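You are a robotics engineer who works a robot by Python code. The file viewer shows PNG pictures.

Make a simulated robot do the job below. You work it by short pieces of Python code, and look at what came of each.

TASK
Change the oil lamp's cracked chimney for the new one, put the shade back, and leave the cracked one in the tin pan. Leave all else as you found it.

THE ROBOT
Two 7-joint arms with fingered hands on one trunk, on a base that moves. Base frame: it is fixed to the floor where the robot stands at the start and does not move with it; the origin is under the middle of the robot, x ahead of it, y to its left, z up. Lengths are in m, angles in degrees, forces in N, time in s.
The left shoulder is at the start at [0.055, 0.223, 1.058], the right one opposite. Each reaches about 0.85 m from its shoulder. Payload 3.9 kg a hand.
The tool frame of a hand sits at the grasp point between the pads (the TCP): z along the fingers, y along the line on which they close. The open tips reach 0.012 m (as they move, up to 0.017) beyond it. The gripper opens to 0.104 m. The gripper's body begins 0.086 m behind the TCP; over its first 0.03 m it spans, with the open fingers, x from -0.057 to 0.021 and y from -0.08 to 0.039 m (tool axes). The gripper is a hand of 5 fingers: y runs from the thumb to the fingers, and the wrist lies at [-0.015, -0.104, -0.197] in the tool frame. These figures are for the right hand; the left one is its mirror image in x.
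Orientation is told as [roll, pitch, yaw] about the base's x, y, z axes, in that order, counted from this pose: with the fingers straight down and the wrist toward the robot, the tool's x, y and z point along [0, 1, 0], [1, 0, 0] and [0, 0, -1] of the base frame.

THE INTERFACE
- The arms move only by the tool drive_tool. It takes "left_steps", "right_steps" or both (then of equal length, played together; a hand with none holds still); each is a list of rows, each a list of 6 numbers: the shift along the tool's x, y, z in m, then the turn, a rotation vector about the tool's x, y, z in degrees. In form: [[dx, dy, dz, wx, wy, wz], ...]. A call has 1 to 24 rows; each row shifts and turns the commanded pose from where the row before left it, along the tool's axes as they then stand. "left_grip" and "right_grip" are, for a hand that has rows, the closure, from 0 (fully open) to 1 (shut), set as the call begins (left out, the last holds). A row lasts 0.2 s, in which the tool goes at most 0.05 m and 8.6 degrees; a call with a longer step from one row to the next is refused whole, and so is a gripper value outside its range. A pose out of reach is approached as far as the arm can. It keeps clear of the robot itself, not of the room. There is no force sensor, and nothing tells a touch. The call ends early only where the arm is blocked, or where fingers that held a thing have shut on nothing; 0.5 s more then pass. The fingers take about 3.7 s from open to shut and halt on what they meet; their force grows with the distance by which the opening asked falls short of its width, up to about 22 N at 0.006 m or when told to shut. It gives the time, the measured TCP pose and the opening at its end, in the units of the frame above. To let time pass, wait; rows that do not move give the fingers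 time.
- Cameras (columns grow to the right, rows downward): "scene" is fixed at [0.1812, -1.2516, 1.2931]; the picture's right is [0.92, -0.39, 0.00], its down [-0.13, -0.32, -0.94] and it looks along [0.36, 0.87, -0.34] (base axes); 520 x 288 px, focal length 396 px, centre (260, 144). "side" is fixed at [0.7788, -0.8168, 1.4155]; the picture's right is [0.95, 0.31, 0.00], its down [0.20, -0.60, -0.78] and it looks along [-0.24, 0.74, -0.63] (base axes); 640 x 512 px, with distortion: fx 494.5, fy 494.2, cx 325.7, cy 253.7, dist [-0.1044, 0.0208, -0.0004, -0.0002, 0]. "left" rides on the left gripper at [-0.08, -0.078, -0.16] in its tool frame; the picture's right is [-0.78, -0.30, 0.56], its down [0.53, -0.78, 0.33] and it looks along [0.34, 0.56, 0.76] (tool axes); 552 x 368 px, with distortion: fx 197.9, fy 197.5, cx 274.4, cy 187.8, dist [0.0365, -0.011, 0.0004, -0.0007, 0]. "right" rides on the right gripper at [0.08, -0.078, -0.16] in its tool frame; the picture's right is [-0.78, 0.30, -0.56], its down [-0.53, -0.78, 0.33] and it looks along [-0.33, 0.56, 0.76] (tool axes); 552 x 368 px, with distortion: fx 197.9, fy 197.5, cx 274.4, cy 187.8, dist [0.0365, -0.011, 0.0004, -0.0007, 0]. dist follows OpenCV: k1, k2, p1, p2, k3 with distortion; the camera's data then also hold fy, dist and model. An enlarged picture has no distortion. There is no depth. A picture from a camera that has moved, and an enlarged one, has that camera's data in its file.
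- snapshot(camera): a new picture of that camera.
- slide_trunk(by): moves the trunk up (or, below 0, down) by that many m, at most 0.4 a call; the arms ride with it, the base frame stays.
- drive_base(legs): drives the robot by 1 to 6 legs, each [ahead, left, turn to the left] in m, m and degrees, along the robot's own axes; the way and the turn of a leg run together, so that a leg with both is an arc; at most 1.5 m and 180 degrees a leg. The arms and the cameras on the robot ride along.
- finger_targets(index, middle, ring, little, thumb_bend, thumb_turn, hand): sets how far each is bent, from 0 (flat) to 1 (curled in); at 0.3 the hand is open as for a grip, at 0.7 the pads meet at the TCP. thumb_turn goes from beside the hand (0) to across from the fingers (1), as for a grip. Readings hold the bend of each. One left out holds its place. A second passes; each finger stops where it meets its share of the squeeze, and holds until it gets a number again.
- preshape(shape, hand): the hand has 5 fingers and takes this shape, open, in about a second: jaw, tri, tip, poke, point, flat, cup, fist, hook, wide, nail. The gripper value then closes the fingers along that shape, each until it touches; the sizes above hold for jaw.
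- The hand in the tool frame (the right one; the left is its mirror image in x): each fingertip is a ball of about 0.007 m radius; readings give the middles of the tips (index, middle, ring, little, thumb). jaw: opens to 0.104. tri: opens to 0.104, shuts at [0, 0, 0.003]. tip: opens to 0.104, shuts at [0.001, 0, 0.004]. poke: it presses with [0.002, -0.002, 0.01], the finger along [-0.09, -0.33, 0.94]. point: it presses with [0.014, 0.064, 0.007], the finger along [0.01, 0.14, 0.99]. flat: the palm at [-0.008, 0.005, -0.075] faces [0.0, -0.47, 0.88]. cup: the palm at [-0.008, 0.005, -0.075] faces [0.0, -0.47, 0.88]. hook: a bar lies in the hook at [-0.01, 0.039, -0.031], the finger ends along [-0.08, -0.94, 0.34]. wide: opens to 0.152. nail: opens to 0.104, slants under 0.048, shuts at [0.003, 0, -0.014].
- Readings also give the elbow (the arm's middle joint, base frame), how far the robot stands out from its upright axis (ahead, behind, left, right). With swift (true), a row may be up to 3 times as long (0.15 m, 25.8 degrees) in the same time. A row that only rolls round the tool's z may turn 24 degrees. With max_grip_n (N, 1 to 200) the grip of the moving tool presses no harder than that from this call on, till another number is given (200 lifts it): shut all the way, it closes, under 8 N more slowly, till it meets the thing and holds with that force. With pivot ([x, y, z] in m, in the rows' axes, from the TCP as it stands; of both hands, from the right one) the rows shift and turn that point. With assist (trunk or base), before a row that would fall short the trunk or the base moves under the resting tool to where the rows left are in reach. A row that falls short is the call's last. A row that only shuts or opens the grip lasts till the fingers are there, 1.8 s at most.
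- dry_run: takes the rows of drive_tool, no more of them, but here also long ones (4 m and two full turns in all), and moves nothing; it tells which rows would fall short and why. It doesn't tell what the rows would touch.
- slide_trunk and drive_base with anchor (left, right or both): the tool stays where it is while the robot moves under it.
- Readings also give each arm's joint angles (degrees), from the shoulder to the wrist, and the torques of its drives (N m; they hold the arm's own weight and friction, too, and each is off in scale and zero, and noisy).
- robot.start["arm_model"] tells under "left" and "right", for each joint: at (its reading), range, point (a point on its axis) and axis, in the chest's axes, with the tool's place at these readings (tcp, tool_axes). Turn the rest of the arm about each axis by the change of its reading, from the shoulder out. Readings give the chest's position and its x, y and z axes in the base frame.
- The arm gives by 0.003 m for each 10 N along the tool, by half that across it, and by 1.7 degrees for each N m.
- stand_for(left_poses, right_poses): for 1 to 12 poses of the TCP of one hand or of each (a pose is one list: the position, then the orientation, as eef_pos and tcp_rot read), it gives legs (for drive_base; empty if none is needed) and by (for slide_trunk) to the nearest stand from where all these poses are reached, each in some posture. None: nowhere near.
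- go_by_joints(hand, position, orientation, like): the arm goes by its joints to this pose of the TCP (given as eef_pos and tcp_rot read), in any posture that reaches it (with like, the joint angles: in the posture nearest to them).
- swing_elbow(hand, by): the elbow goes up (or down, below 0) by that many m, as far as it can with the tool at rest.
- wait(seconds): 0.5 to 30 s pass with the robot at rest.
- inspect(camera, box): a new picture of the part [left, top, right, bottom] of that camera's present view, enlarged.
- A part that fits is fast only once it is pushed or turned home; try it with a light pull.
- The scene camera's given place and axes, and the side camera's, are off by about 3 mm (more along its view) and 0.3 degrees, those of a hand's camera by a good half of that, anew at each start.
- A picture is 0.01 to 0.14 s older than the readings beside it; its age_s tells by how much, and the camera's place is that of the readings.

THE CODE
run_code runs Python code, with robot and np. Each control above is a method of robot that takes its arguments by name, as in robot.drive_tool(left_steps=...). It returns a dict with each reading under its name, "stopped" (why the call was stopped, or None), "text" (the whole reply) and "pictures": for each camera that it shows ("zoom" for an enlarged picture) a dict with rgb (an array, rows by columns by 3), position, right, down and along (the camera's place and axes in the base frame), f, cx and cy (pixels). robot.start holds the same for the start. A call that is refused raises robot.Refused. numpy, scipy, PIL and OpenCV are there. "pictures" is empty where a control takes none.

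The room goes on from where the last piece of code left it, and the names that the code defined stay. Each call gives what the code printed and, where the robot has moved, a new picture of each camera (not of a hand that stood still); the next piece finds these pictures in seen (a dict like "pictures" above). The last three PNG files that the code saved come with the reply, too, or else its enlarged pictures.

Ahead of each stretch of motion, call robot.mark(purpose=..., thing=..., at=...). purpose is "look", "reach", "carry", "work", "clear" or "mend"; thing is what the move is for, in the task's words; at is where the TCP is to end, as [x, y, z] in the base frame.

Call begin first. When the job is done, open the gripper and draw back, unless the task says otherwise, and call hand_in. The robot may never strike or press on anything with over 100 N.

Request:
begin()

```text
The code runs in /workdir/runs/start0.
clock: 0.0
left_eef_pos: [0.5792, 0.0522, 1.1019]
left_tcp_rot: [0.1, 0.1, 0.0]
left_opening: 0.1035
left_shape: jaw
left_bend: [0.3, 0.3, 0.3, 0.3, 0.3, 0.97]
left_fingertips: [[-0.006, 0.058, 0.0029], [0.0103, 0.0592, 0.0035], [0.0271, 0.0594, -0.0006], [0.0422, 0.0565, -0.0187], [-0.0007, -0.0589, 0.0017]]
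left_joint angles: [104.8, 12.3, -50.7, 80.6, 51.9, -111.5, 49.9]
left_joint torques: [14.39, -1.23, 8.56, 1.33, -0.56, 0.8, -0.09]
left_elbow: [0.3759, 0.278, 1.1025]
right_eef_pos: [0.4431, -0.4119, 1.1048]
right_tcp_rot: [0.1, 0.1, 0.0]
right_opening: 0.1039
right_shape: jaw
right_bend: [0.3, 0.3, 0.3, 0.3, 0.3, 0.97]
right_fingertips: [[0.006, 0.0579, 0.0029], [-0.011, 0.0594, 0.0036], [-0.0275, 0.059, 0.0007], [-0.0433, 0.0567, -0.0195], [-0.0004, -0.0589, 0.002]]
right_joint angles: [87.4, 64.5, -21.7, 103.0, 75.0, -115.3, 23.2]
right_joint torques: [10.49, 2.4, 3.92, 2.26, -0.31, 0.91, 0.22]
right_elbow: [0.2007, -0.5175, 1.0468]
trunk travel left (down, up): [-0.182, 0.21]
robot x, y, heading: [-0.0041, 0.0009, 0.1]
stands out: [0.655, 0.421, 0.353, 0.592]
chest position: [0.0172, -0.0024, 1.0634]
chest axes: [[0.9874, 0.0003, -0.1584], [0.0, 1.0, 0.0017], [0.1584, -0.0017, 0.9874]]
at 0 s; pictures: scene, right, left, side
```

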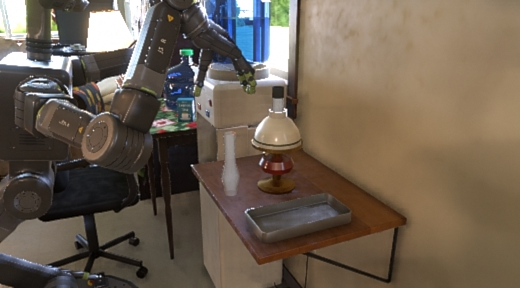

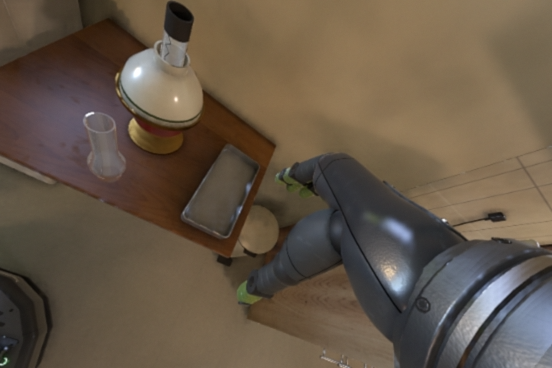

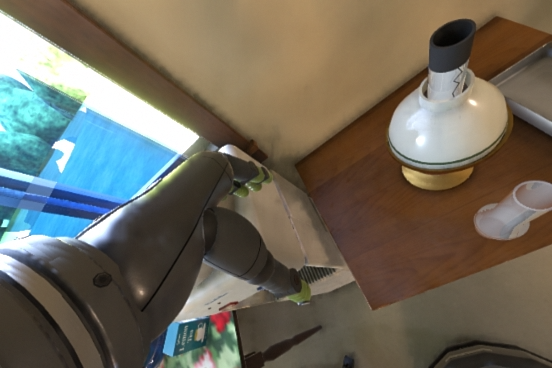

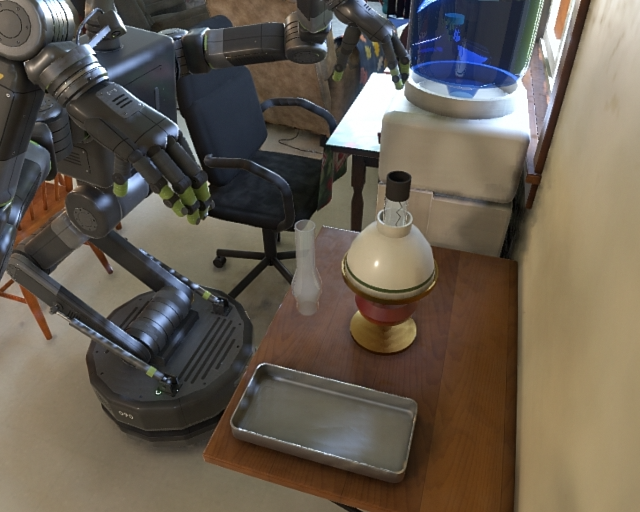

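```python
import json
print(robot.start.keys())
for k,v in robot.start['pictures'].items():
    print(k,{a:(b if a!='rgb' else b.shape) for a,b in v.items()})
print(robot.start['arm_model'])
a=robot.inspect(camera='side',box=[320,160,460,360])
b=robot.inspect(camera='side',box=[260,205,360,325])
c=robot.inspect(camera='scene',box=[200,75,330,205])
Z={'side_lamp':a['pictures']['zoom'],'side_ch':b['pictures']['zoom'],'scene_lamp':c['pictures']['zoom']}
for k,v in Z.items(): print(k,{a:(b if a!='rgb' else b.shape) for a,b in v.items()})
```

```text
dict_keys(['stopped', 'text', 'clock', 'left_eef_pos', 'left_tcp_rot', 'left_opening', 'left_shape', 'left_bend', 'left_fingertips', 'left_joint angles', 'left_joint torques', 'left_elbow', 'right_eef_pos', 'right_tcp_rot', 'right_opening', 'right_shape', 'right_bend', 'right_fingertips', 'right_joint angles', 'right_joint torques', 'right_elbow', 'trunk travel left (down, up)', 'robot x, y, heading', 'stands out', 'chest position', 'chest axes', 'pictures', 'arm_model'])
scene {'position': array([ 0.1812, -1.2516,  1.2931]), 'right': array([ 0.9219, -0.3875,  0.    ]), 'down': array([-0.1334, -0.3173, -0.9389]), 'along': array([ 0.3639,  0.8655, -0.3442]), 'f': 395.6, 'cx': 260.0, 'cy': 144.0, 'age_s': 0.064, 'rgb': (288, 520, 3)}
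right {'position': array([ 0.3654, -0.3314,  1.2657]), 'right': array([ 0.2973, -0.7762,  0.5559]), 'down': array([-0.7777, -0.5347, -0.3307]), 'along': array([ 0.554 , -0.334 , -0.7626]), 'f': 197.9, 'cx': 274.4, 'cy': 187.8, 'fy': 197.5, 'dist': array([ 0.0365, -0.011 ,  0.0004, -0.0007,  0.    ]), 'model': 'radial', 'age_s': 0.037, 'rgb': (368, 552, 3)}
left {'position': array([ 0.5016, -0.0268,  1.2629]), 'right': array([-0.2966, -0.776 , -0.5567]), 'down': array([-0.7779,  0.5345, -0.3307]), 'along': array([ 0.5541,  0.335 , -0.7621]), 'f': 197.9, 'cx': 274.4, 'cy': 187.8, 'fy': 197.5, 'dist': array([ 0.0365, -0.011 ,  0.0004, -0.0007,  0.    ]), 'model': 'radial', 'age_s': 0.043, 'rgb': (368, 552, 3)}
side {'position': array([ 0.7788, -0.8168,  1.4155]), 'right': array([0.9509, 0.3096, 0.    ]), 'down': array([ 0.195 , -0.5988, -0.7768]), 'along': array([-0.2405,  0.7387, -0.6297]), 'f': 494.5, 'cx': 325.7, 'cy': 253.7, 'fy': 494.2, 'dist': array([-0.1044,  0.0208, -0.0004, -0.0002,  0.    ]), 'model': 'radial', 'age_s': 0.076, 'rgb': (512, 640, 3)}
{'left': {'at': [104.77, 12.31, -50.73, 80.58, 51.86, -111.48, 49.92], 'range': [[-66.0, 170.0], [-23.0, 147.0], [-147.0, 147.0], [2.0, 144.0], [-164.0, 164.0], [-115.0, 115.0], [-172.0, 172.0]], 'point': [[0.0378, 0.1553, 0.0001], [0.0378, 0.2249, 0.0], [0.1306, 0.2458, 0.0246], [0.3471, 0.2797, 0.0952], [0.3804, 0.2176, 0.1645], [0.4115, 0.0716, 0.3059], [0.4512, 0.0715, 0.2678]], 'axis': [[-0.0003, -1.0, 0.0017], [-0.2569, 0.0017, 0.9664], [-0.9443, -0.2134, -0.2506], [0.3291, -0.6197, -0.7125], [-0.1514, 0.7101, -0.6876], [-0.5298, -0.6456, -0.55], [-0.7211, 0.0016, 0.6928]], 'slides': [False, False, False, False, False, False, False], 'tcp': [0.546, 0.0562, 0.1279], 'tool_axes': [[-0.0004, 1.0, -0.0027], [0.9873, 0.0009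, 0.159], [0.159, -0.0026, -0.9873]]}, 'right': {'at': [87.42, 64.46, -21.68, 102.97, 74.96, -115.33, 23.25], 'range': [[-66.0, 170.0], [-23.0, 147.0], [-147.0, 147.0], [2.0, 144.0], [-164.0, 164.0], [-115.0, 115.0], [-172.0, 172.0]], 'point': [[0.0377, -0.1517, 0.0006], [0.0377, -0.2212, 0.0008], [0.08, -0.3099, -0.0009], [0.1862, -0.5137, 0.0135], [0.2221, -0.4958, 0.1038], [0.2769, -0.4219, 0.2877], [0.3166, -0.4221, 0.2496]], 'axis': [[-0.0003, -1.0, 0.0017], [-0.043, -0.0017, -0.9991], [0.4305, -0.9025, -0.017], [-0.8219, -0.3997, 0.4058], [0.2668, 0.3592, 0.8943], [0.2727, -0.9182, 0.2874], [0.7213, -0.0026, -0.6926]], 'slides': [False, False, False, False, False, False, False], 'tcp': [0.4115, -0.4075, 0.1095], 'tool_axes': [[0.0008, 1.0, -0.0029], [0.9872, -0.0003, 0.1593], [0.1593, -0.003, -0.9872]]}}
side_lamp {'position': array([ 0.7788, -0.8168,  1.4155]), 'right': array([0.9509, 0.3096, 0.    ]), 'down': array([ 0.195 , -0.5988, -0.7768]), 'along': array([-0.2405,  0.7387, -0.6297]), 'f': 1249.6, 'cx': 155.3, 'cy': 239.4, 'age_s': 0.076, 'rgb': (512, 640, 3)}
side_ch {'position': array([ 0.7788, -0.8168,  1.4155]), 'right': array([0.9509, 0.3096, 0.    ]), 'down': array([ 0.195 , -0.5988, -0.7768]), 'along': array([-0.2405,  0.7387, -0.6297]), 'f': 2101.7, 'cx': 386.9, 'cy': 207.6, 'age_s': 0.076, 'rgb': (512, 640, 3)}
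scene_lamp {'position': array([ 0.1812, -1.2516,  1.2931]), 'right': array([ 0.9219, -0.3875,  0.    ]), 'down': array([-0.1334, -0.3173, -0.9389]), 'along': array([ 0.3639,  0.8655, -0.3442]), 'f': 876.5, 'cx': 248.9, 'cy': 152.9, 'age_s': 0.064, 'rgb': (288, 520, 3)}
at 0 s; pictures: 002_zoom.png, 003_zoom.png, 004_zoom.png
```

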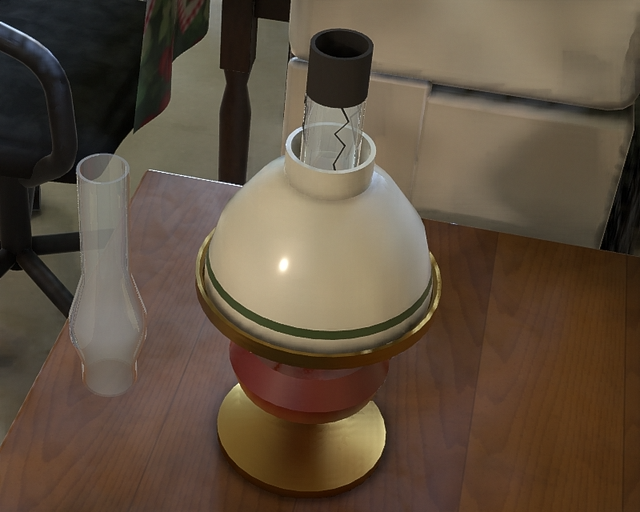

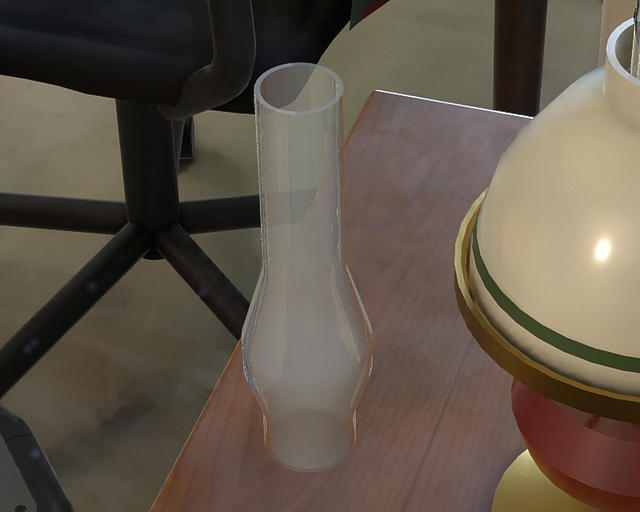

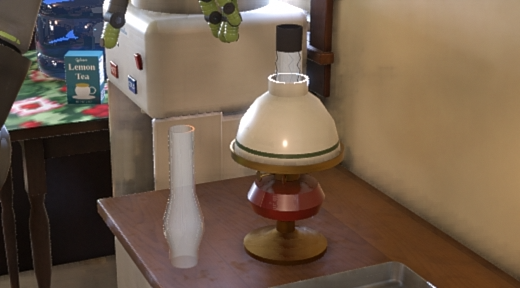

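```python
from PIL import Image, ImageDraw
import cv2
def zoom(cam,box,name):
    r=robot.inspect(camera=cam,box=box); Z[name]=r['pictures']['zoom']; return Z[name]
def save(p,name,s=1):
    im=Image.fromarray(p['rgb'] if isinstance(p,dict) else p)
    if s!=1: im=im.resize((int(im.width*s),int(im.height*s)),Image.BICUBIC)
    im.save(name+'.png')
save(zoom('scene',[235,122,322,170],'sc_mid'),'a',2)
save(zoom('right',[70,0,230,190],'r_lamp'),'b',2)
save(zoom('left',[370,10,552,250],'l_lamp'),'c',2)
for k,v in Z.items(): print(k,v['f'],v['cx'],v['cy'])
```

```text
side_lamp 1249.6 155.3 239.4
side_ch 2101.7 386.9 207.6
scene_lamp 876.5 248.9 152.9
sc_mid 2364.7 149.4 132.0
r_lamp 395.9 518.0 367.8
l_lamp 310.4 118.2 275.5
at 0 s; pictures: a.png, b.png, c.png
```

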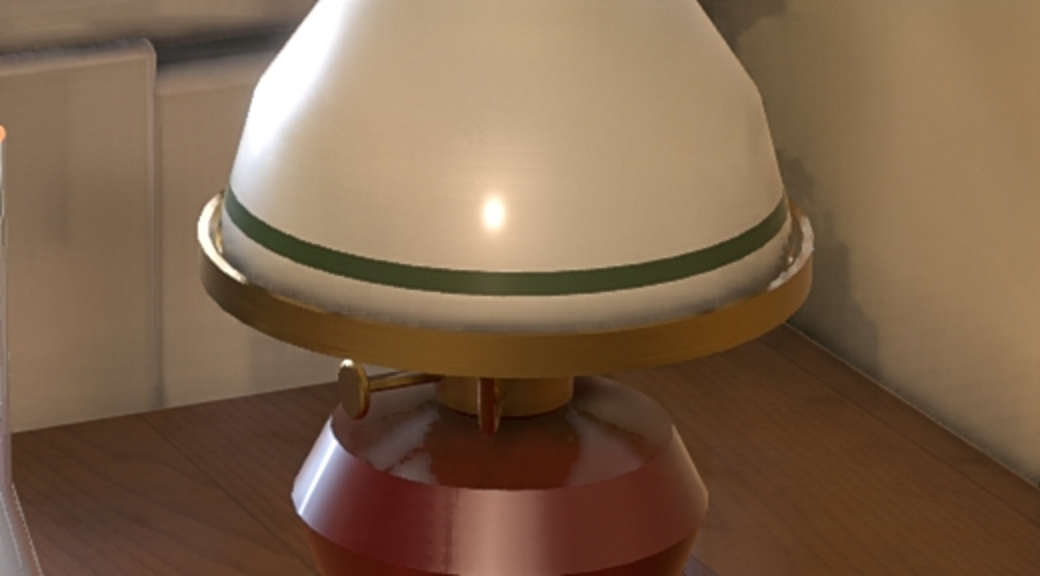

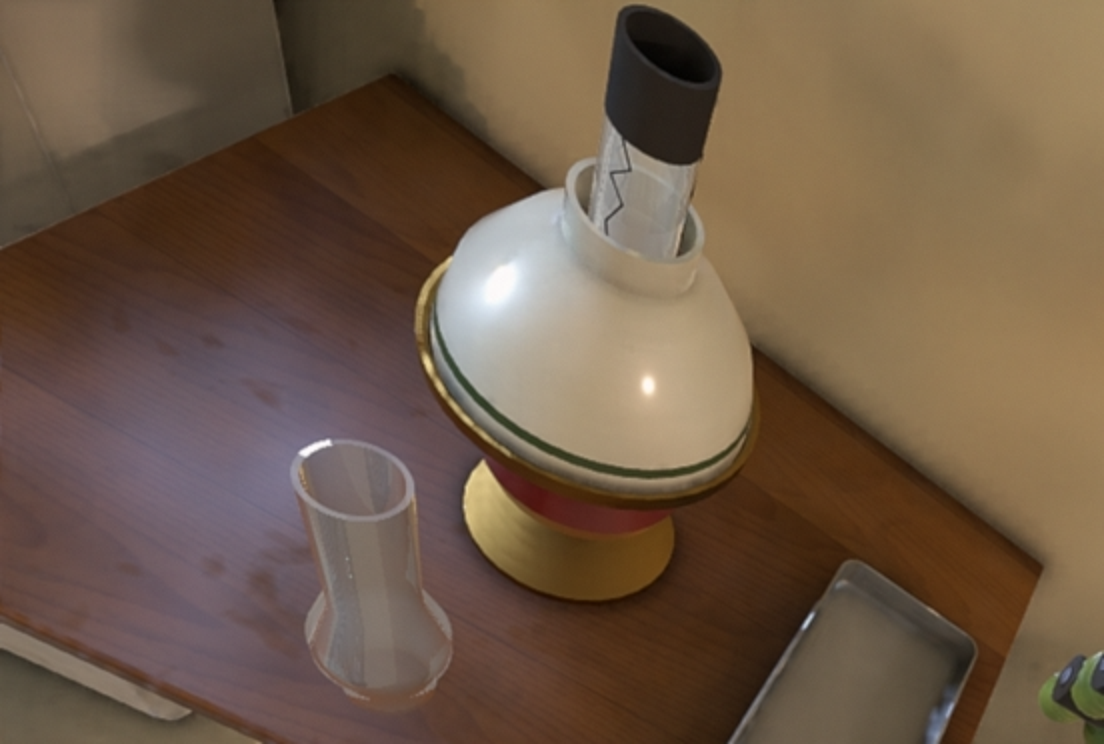

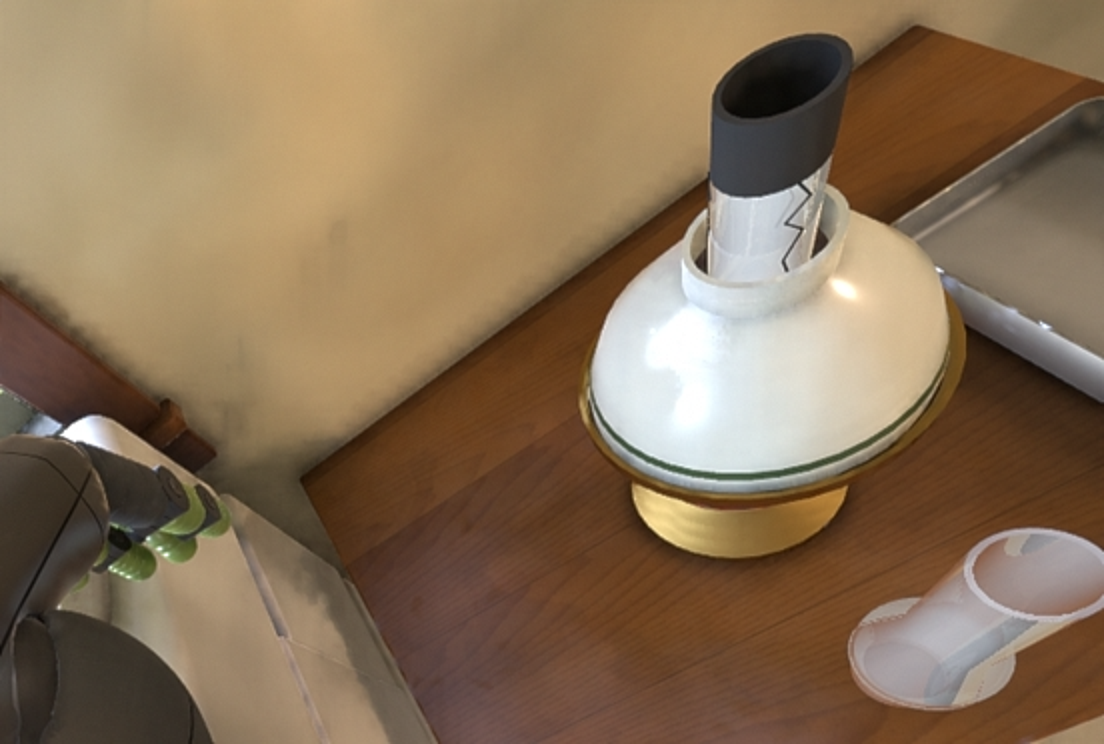

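```python
from scipy.spatial.transform import Rotation as Rot
from scipy.optimize import least_squares
S0=robot.start['pictures']
def Kd(p):
    K=np.array([[p['f'],0,p['cx']],[0,p.get('fy',p['f']),p['cy']],[0,0,1.]])
    d=np.array(p['dist'],float) if 'dist' in p and p['dist'] is not None else np.zeros(5)
    return K,d
def Rc(p): return np.array([p['right'],p['down'],p['along']],float)
def ray(p,uv):
    K,d=Kd(p)
    n=cv2.undistortPoints(np.array([[uv]],float),K,d)[0,0]
    v=Rc(p).T@np.array([n[0],n[1],1]); return np.array(p['position'],float),v/np.linalg.norm(v)
def proj(p,P):
    K,d=Kd(p); P=np.atleast_2d(P)
    Q=(P-p['position'])@Rc(p).T
    return cv2.projectPoints(Q.astype(float),np.zeros(3),np.zeros(3),K,d)[0][:,0]
def tri(*obs):
    A=np.zeros((3,3));b=np.zeros(3);rs=[]
    for p,uv in obs:
        o,v=ray(p,uv);M=np.eye(3)-np.outer(v,v);A+=M;b+=M@o;rs.append((o,M))
    X=np.linalg.solve(A,b)
    return X.round(4),[round(float(np.linalg.norm(M@(X-o))),4) for o,M in rs]
def onz(p,uv,z):
    o,v=ray(p,uv);return o+v*(z-o[2])/v[2]
np.set_printoptions(precision=4,suppress=True,linewidth=160)
print('old top',tri((Z['side_lamp'],(342,44)),(Z['scene_lamp'],(289.5,27)),(Z['r_lamp'],(669/2,47/2)),(Z['l_lamp'],(783/2,78/2))))
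print('neck top',tri((Z['side_lamp'],(331,148)),(Z['scene_lamp'],(288.5,78)),(Z['r_lamp'],(635/2,212/2)),(Z['l_lamp'],(765/2,236/2))))
print('new top',tri((Z['side_lamp'],(103,168)),(Z['scene_lamp'],(181.5,129)),(Z['r_lamp'],(353/2,480/2)),(Z['l_lamp'],(1040/2,573/2))))
print('new bot',tri((Z['side_ch'],(310,440)),(Z['scene_lamp'],(184.5,262))))
print('tab corner near right',tri((S0['side'],(204,456)),(S0['scene'],(258,259)),(S0['right'],(229,254))))
print('tab corner near left',tri((S0['side'],(323,227)),(S0['scene'],(192,165)),(S0['left'],(373,309))))
print('tab corner far left',tri((S0['side'],(517,261)),(S0['right'],(109,18)),(S0['left'],(294,165))))
print('tab corner far right',tri((S0['scene'],(407,219)),(S0['right'],(276,146)),(S0['left'],(497,16))))
```

```text
old top (array([ 0.6882, -0.1869,  1.0485]), [0.003, 0.0048, 0.0009, 0.0025])
neck top (array([ 0.6876, -0.1867,  0.9754]), [0.0029, 0.0034, 0.0004, 0.0012])
new top (array([ 0.5335, -0.176 ,  0.9178]), [0.0035, 0.0036, 0.0003, 0.0013])
new bot (array([ 0.5323, -0.1719,  0.7135]), [0.0032, 0.0032])
tab corner near right (array([ 0.4872, -0.5167,  0.711 ]), [0.0024, 0.0035, 0.0043])
tab corner near left (array([0.4741, 0.0972, 0.7143]), [0.0024, 0.0019, 0.0012])
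tab corner far left (array([0.9286, 0.1071, 0.7186]), [0.002, 0.0042, 0.0036])
tab corner far right (array([ 0.9451, -0.5134,  0.712 ]), [0.0037, 0.0008, 0.0035])
at 0 s; pictures: none, as the robot has not moved
```

```python
def zoom_at(cam,P,half,name,ref=None):
    p=(ref or S0)[cam]; u,v=proj(p,np.array(P,float))[0]
    H,W=p['rgb'].shape[:2]
    hw=half*W/H
    box=[int(round(u-hw)),int(round(v-half)),int(round(u+hw)),int(round(v+half))]
    dx=max(0,-box[0])-max(0,box[2]-W); dy=max(0,-box[1])-max(0,box[3]-H)
    box=[box[0]+dx,box[1]+dy,box[2]+dx,box[3]+dy]
    return zoom(cam,box,name)
save(zoom_at('side',[0.688,-0.187,1.0],44,'s_top'),'a',1.5)
save(zoom_at('scene',[0.688,-0.187,1.0],24,'c_top'),'b',2)
save(zoom_at('scene',[0.533,-0.175,0.815],38,'c_new'),'c',2)
```

```text
at 0 s; pictures: a.png, b.png, c.png
```

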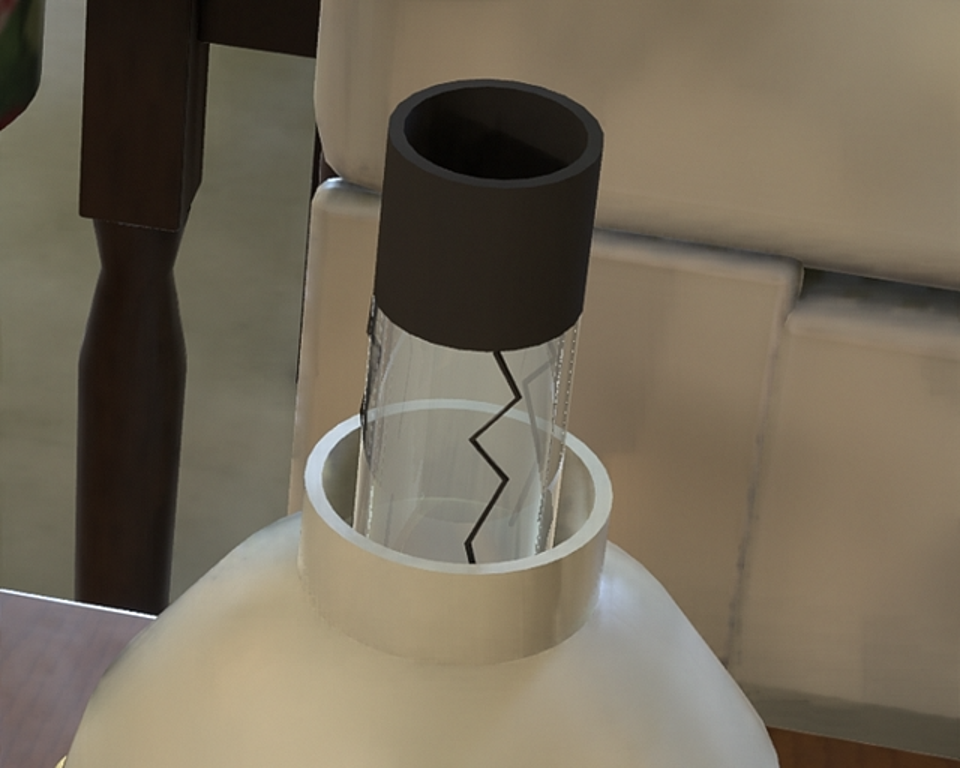

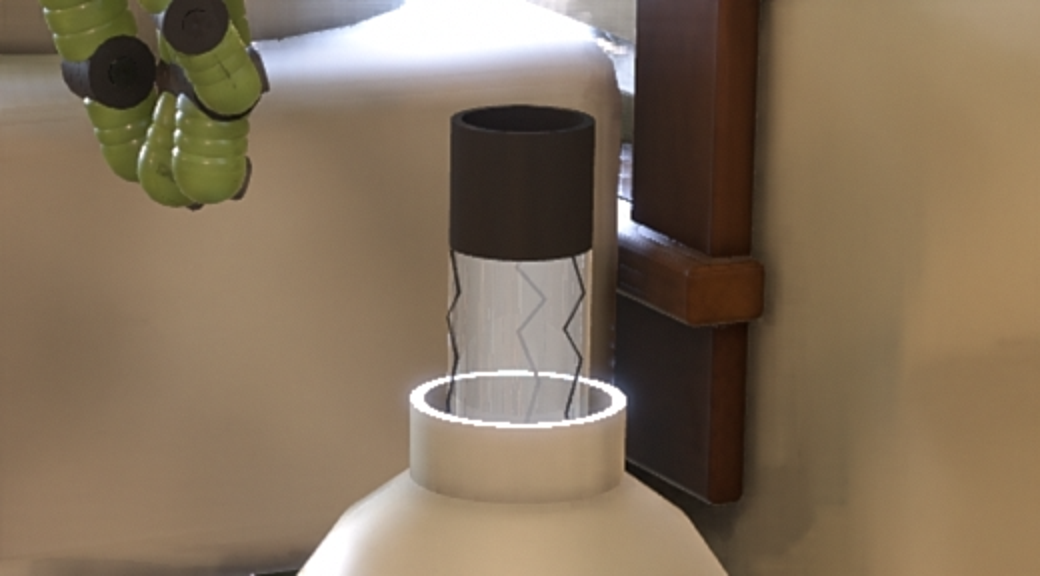

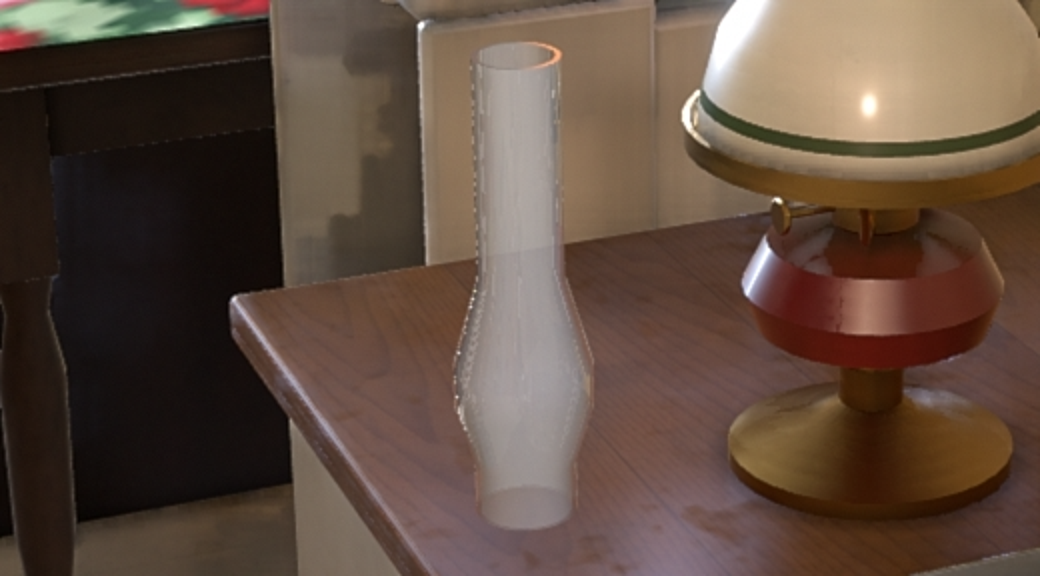

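```python
save(zoom_at('right',[0.688,-0.187,1.0],46,'r_top'),'a',2)
save(zoom_at('left',[0.688,-0.187,1.0],54,'l_top'),'b',2)
save(zoom_at('right',[0.533,-0.175,0.84],42,'r_new'),'c',2)
```

```text
at 0 s; pictures: a.png, b.png, c.png
```

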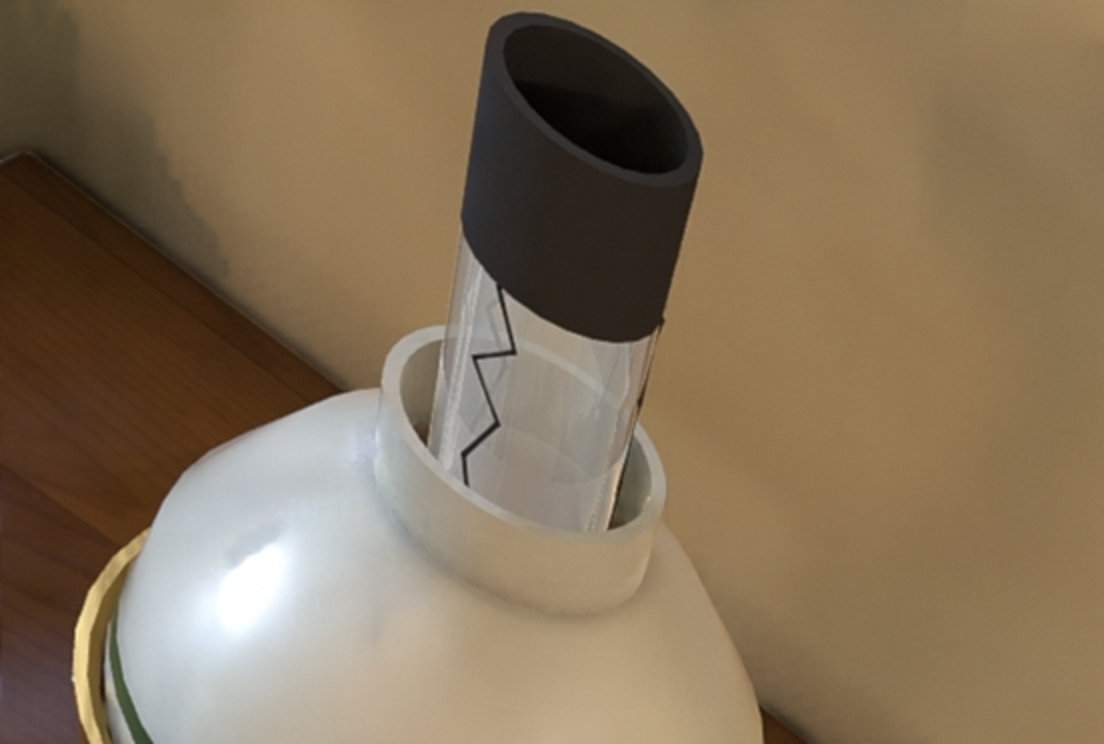

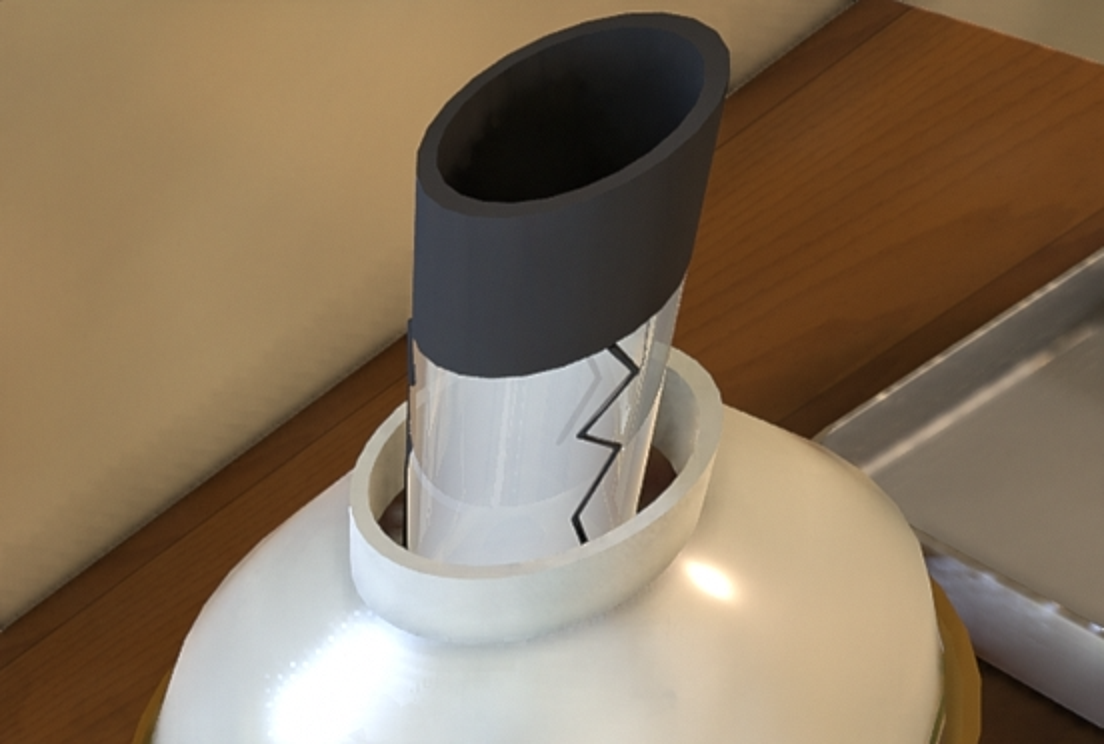

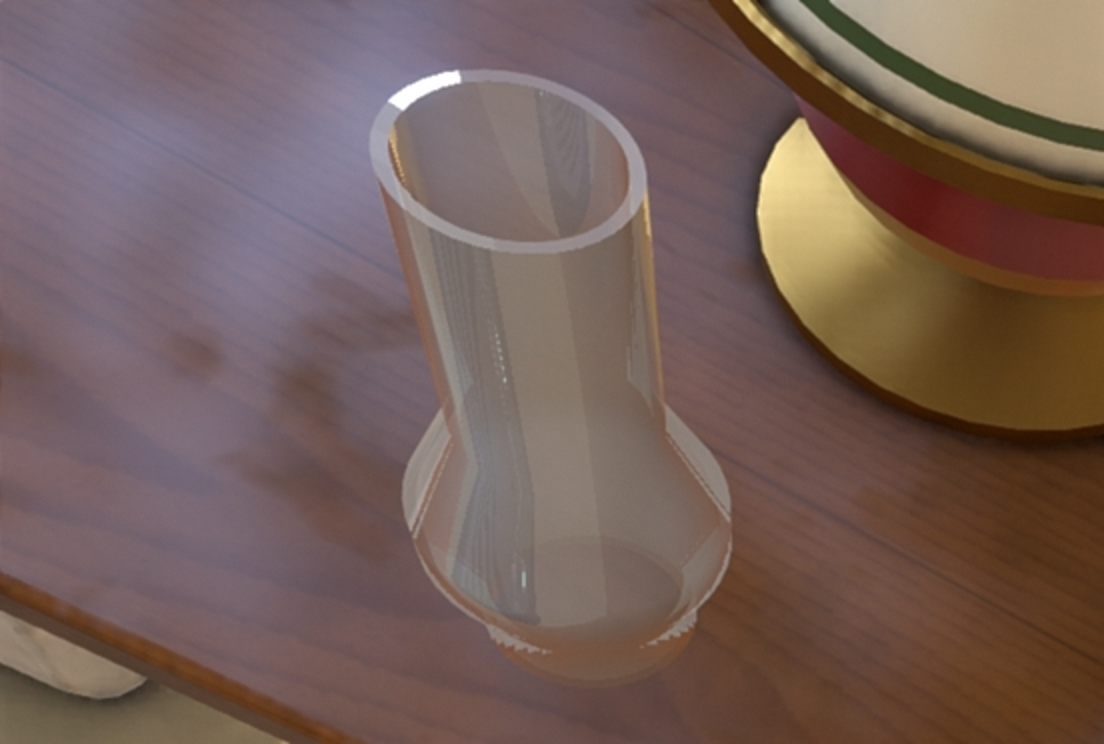

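```python
save(zoom_at('left',[0.533,-0.175,0.85],42,'l_new'),'a',2)
save(zoom('side',[222,340,432,500],'s_pan'),'b',1.5)
save(zoom('right',[160,135,290,245],'r_pan'),'c',2)
```

```text
at 0 s; pictures: a.png, b.png, c.png
```

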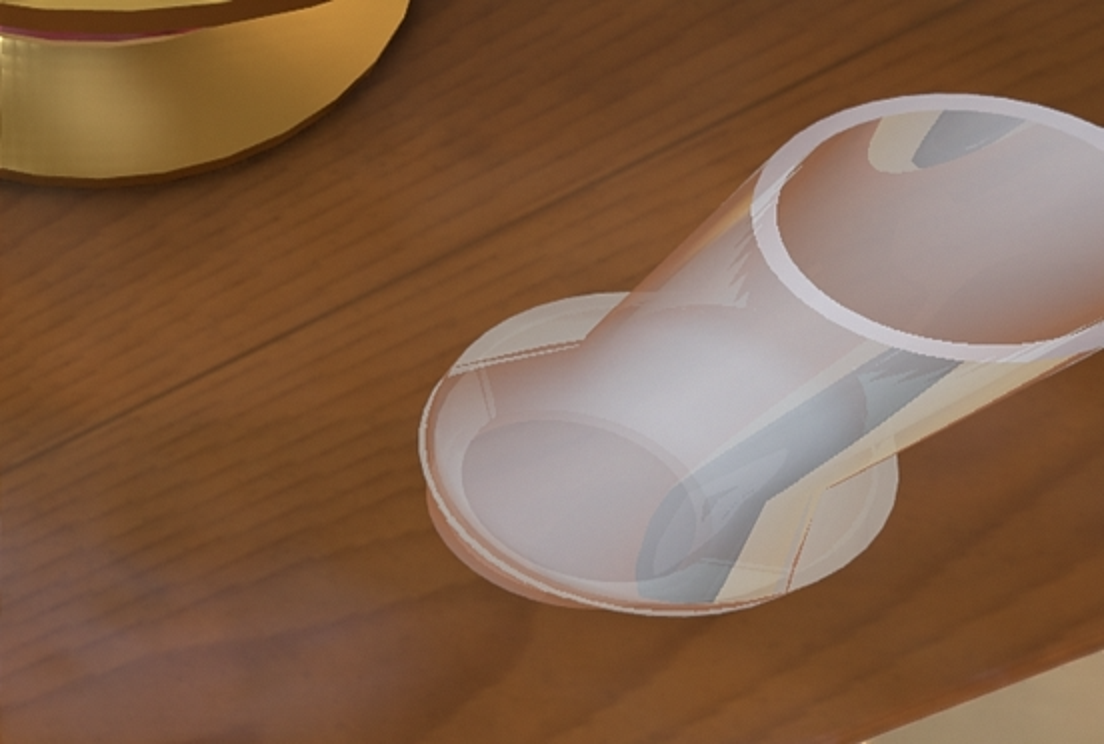

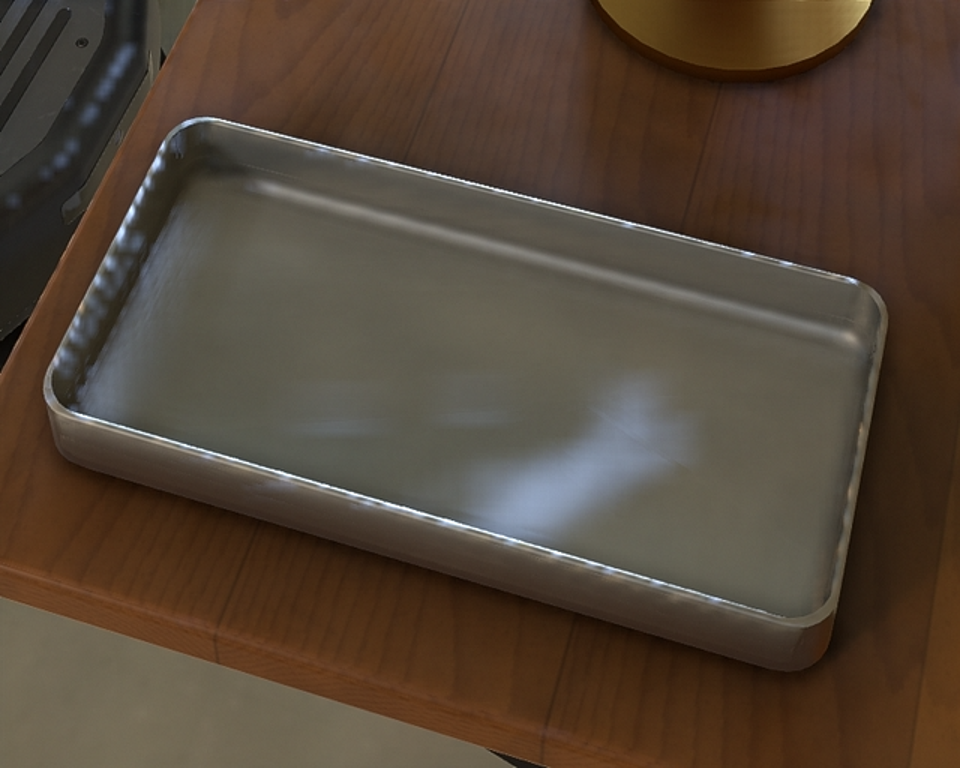

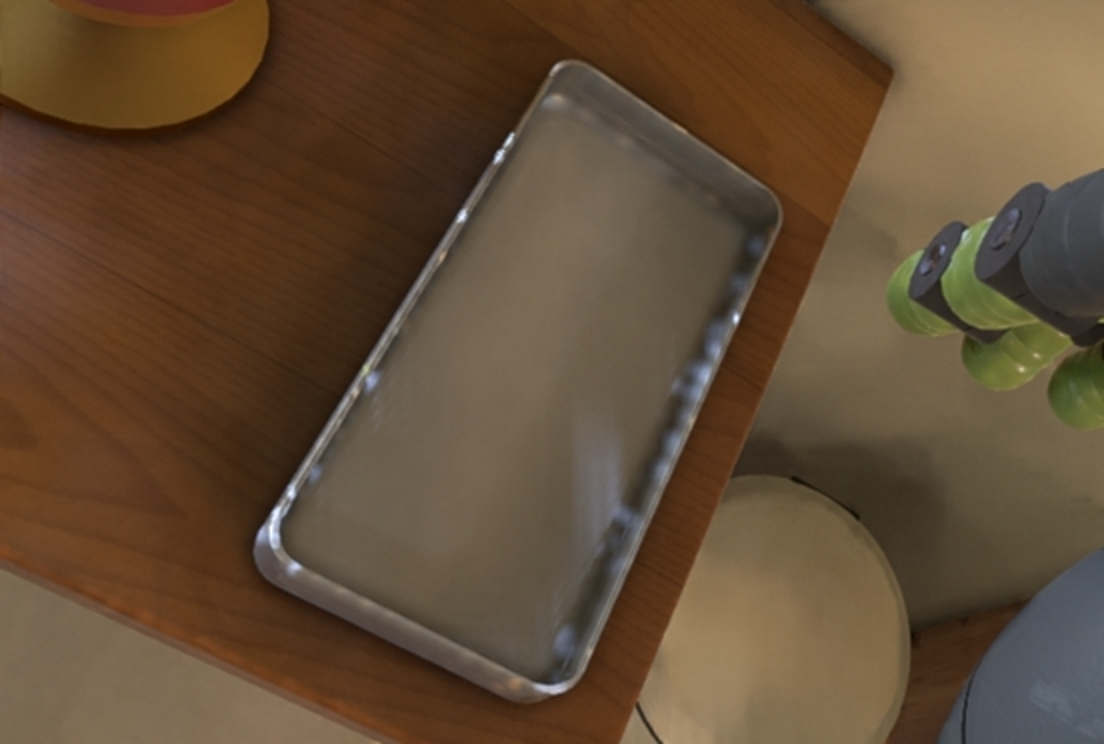

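```python
TH=np.linspace(0,2*np.pi,240,endpoint=False)
def circ(c,r,n=(0,0,1)):
    n=np.array(n,float);n/=np.linalg.norm(n)
    a=np.cross(n,[0,1,0.01]);a/=np.linalg.norm(a);b=np.cross(n,a)
    return np.array(c)+r*(np.outer(np.cos(TH),a)+np.outer(np.sin(TH),b))
def corr(p,e):
    q=dict(p);R=Rc(p)
    q['position']=np.array(p['position'])+R.T@e[:3]
    R2=Rot.from_rotvec(e[3:]).as_matrix()@R
    q['right'],q['down'],q['along']=R2
    return q
def bbox(p,c,r,n=(0,0,1)):
    uv=proj(p,circ(c,r,n));return np.array([uv[:,0].min(),uv[:,0].max(),uv[:,1].min(),uv[:,1].max()])
N=np.nan
OBS=[('side','s_top',1.5,'old',[388,604,79,188]),('side','s_top',1.5,'neck',[304,612,399,574]),
('scene','c_top',2,'old',[451,595,105,135]),('scene','c_top',2,'neck',[410,627,371,427]),
('right','r_top',2,'old',[486,703,12,187]),('right','r_top',2,'neck',[381,666,325,544]),
('left','l_top',2,'old',[416,730,12,217]),('left','l_top',2,'neck',[349,723,N,579]),
('right','r_new',2,'new',[370,647,69,253]),('left','l_new',2,'new',[751,N,93,361]),
('scene','c_new',2,'new',[471,561,41,70]),('side','side_ch',1,'new',[254,343,62,115]),
('scene','c_new',2,'nb',[480,573,486,530]),('side','side_ch',1,'nb',[266,355,408,471]),
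('left','l_new',2,'nb',[427,N,N,N]),('right','r_new',2,'nb',[N,N,N,688]),
('right','r_new',2,'bul',[402,732,N,N]),('left','l_new',2,'bul',[418,898,292,616]),('side','side_ch',1,'bul',[242,373,N,N]),('scene','c_new',2,'bul',[454,594,N,N]),
('side','side_lamp',1,'foot',[217,386,N,497]),('scene','c_new',2,'foot',[728,1013,N,519]),('right','r_lamp',2,'foot',[462,676,N,602]),('left','l_lamp',2,'foot',[631,848,N,559]),
('side','side_lamp',1,'ring',[196,441,N,357]),('scene','sc_mid',2,'ring',[197,814,N,338]),('right','r_lamp',2,'ring',[415,761,N,N]),('left','l_lamp',2,'ring',[579,967,N,N]),
]
names=['old','neck','new','nb','bul','foot','ring'];cams=['side','scene','right','left']
init={'old':[.688,-.187,1.048,.018],'neck':[.688,-.187,.975,.027],'new':[.533,-.176,.918,.018],'nb':[.533,-.176,.713,.021],'bul':[.533,-.176,.77,.03],'foot':[.688,-.187,.714,.064],'ring':[.688,-.187,.87,.082]}
def res(x,show=False):
    E={c:x[6*i:6*i+6] for i,c in enumerate(cams)};C={n:x[24+4*i:28+4*i] for i,n in enumerate(names)}
    r=[]
    for cam,im,s,n,bb in OBS:
        d=bbox(corr(Z[im],E[cam]),C[n][:3],C[n][3])*s-np.array(bb)
        if show: print(im,n,d.round(1))
        r+=list(d[~np.isnan(d)]/(1.5 if n in('old','neck','new') else 4))
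    for c in cams:
        k=1 if c in('side','scene') else .55
        r+=list(E[c][:3]/(np.array([.002,.002,.004])*k))+list(E[c][3:]/np.radians(.25*k))
    r+=list((C['new'][:2]-C['nb'][:2])/.0003)+list((C['new'][:2]-C['bul'][:2])/.0003)+list((C['ring'][:2]-C['foot'][:2])/.0005)
    return np.array(r)
x0=np.r_[np.zeros(24),np.concatenate([init[n] for n in names])]
s=least_squares(res,x0,x_scale=.001);res(s.x,True)
E={c:s.x[6*i:6*i+6] for i,c in enumerate(cams)};C={n:s.x[24+4*i:28+4*i] for i,n in enumerate(names)}
for k,v in E.items():print(k,v[:3],np.degrees(v[3:]))
for k,v in C.items():print(k,v)
```

```text
s_top old [ 0.2 -0.1  0.1  0.1]
s_top neck [ 0.1  0.5 -0.4  0.1]
c_top old [-0.2  0.5 -0.1 -0.6]
c_top neck [ 0.4 -1.   0.4  0.3]
r_top old [ 0.  -0.3  0.1  0. ]
r_top neck [ 0.7 -0.4 -0.7  0.4]
l_top old [ 0.   0.1 -0.1  0.2]
l_top neck [0.1 0.3 nan 0.2]
r_new new [ 0.3 -0.3 -0.2  0. ]
l_new new [-0.1  nan -0.2  0.2]
c_new new [-0.6 -0.1  0.3 -0.3]
side_ch new [-0.4 -0.3  0.5 -0.3]
c_new nb [-1.4  3.3  0.   0.5]
side_ch nb [-0.3 -0.8  0.6  0.9]
l_new nb [0.5 nan nan nan]
r_new nb [ nan  nan  nan -2.2]
r_new bul [-4.2  4.6  nan  nan]
l_new bul [ 3.4 -3.1  1.2 -3. ]
side_ch bul [-3.2  1.4  nan  nan]
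c_new bul [-3.2  2.9  nan  nan]
side_lamp foot [-0.9 -0.9  nan  0.4]
c_new foot [-0.   1.3  nan -2. ]
r_lamp foot [ 0.7 -3.3  nan  2.9]
l_lamp foot [ 0.5 -0.3  nan  1.7]
side_lamp ring [-1.2  0.2  nan  0.4]
sc_mid ring [ 1.4  0.7  nan -0.2]
r_lamp ring [-0.2 -0.9  nan  nan]
l_lamp ring [-0.5  0.1  nan  nan]
side [ 0.0008 -0.     -0.0052] [ 0.0145 -0.0067 -0.0633]
scene [-0.0002 -0.001  -0.0014] [-0.2804  0.0246  0.0899]
right [-0.0003 -0.0008 -0.0007] [-0.0929  0.0745 -0.0674]
left [ 0.0011  0.0005 -0.    ] [-0.0188 -0.0559 -0.0515]
old [ 0.6878 -0.1858  1.0514  0.0181]
neck [ 0.6877 -0.1859  0.9791  0.0276]
new [ 0.5332 -0.1752  0.9212  0.018 ]
nb [ 0.5331 -0.1752  0.7202  0.0205]
bul [ 0.5331 -0.1752  0.7819  0.0302]
foot [ 0.6876 -0.1863  0.7228  0.0625]
ring [ 0.6875 -0.1863  0.8787  0.0813]
at 0 s; pictures: none, as the robot has not moved
```

```python
def cc(cam,p): return corr(p,E[cam])
LAMP=np.array([0.6877,-0.1859]);NEW=np.array([0.5332,-0.1752]);ZT=0.720
def overlay(p,curves,name,s=2,pts=()):
    im=Image.fromarray(p['rgb']).resize((int(p['rgb'].shape[1]*s),int(p['rgb'].shape[0]*s)),Image.BICUBIC);d=ImageDraw.Draw(im)
    for P in curves:
        for u,v in proj(p,P[::4])*s: d.ellipse([u-.8,v-.8,u+.8,v+.8],fill=(0,255,255))
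    for P in pts:
        u,v=proj(p,np.array(P,float))[0]*s; d.line([u-5,v,u+5,v],fill=(255,0,0));d.line([u,v-5,u,v+5],fill=(255,0,0))
    im.save(name+'.png')
SH=[(0.979,.0276),(0.960,.0276),(0.948,.046),(0.915,.068),(0.871,.0755)]
cur=[circ([*LAMP,z],r) for z,r in SH]
overlay(cc('scene',zoom_at('scene',[*LAMP,0.925],28,'t')),cur,'a')
CH=[(0,.0205),(0.02,.0205),(0.05,.0295),(0.07,.0295),(0.11,.0185),(0.201,.018)]
overlay(cc('scene',Z['c_new']),[circ([*NEW,ZT+z],r) for z,r in CH],'b')
sp=cc('side',Z['s_pan']);rp=cc('right',Z['r_pan'])
def isect(a,b,c,d):
    h=lambda p:np.array([*p,1.]);x=np.cross(np.cross(h(a),h(b)),np.cross(h(c),h(d)));return x[:2]/x[2]
# rim lines: +y side, far, -y side, near
sl=[((230,121),(850,277)),((886,330),(838,590)),((790,622),(75,415)),((48,368),(165,142))]
rl=[((275,510),(548,78)),((590,66),(765,187)),((779,232),(583,672)),((530,686),(295,570))]
for i in range(4):
    a=isect(*sl[i],*sl[(i+1)%4])/1.5;b=isect(*rl[i],*rl[(i+1)%4])/2
    print(tri((sp,a),(rp,b)))
for uv in [(204,456),(323,227),(517,261)]: print(onz(cc('side',S0['side']),uv,ZT))
print('cooler',tri((cc('side',S0['side']),(384,113)),(cc('scene',S0['scene']),(215,90))))
```

```text
(array([ 0.781 , -0.3466,  0.7552]), [0.0004, 0.0004])
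(array([ 0.7826, -0.4762,  0.7568]), [0.0007, 0.0007])
(array([ 0.5137, -0.4806,  0.7567]), [0.0004, 0.0004])
(array([ 0.5112, -0.3505,  0.7542]), [0.0002, 0.0002])
[ 0.4892 -0.5211  0.72  ]
[0.4765 0.094  0.72  ]
[0.9294 0.106  0.72  ]
cooler (array([0.5913, 0.1731, 0.9853]), [0.007, 0.007])
at 0 s; pictures: a.png, b.png
```

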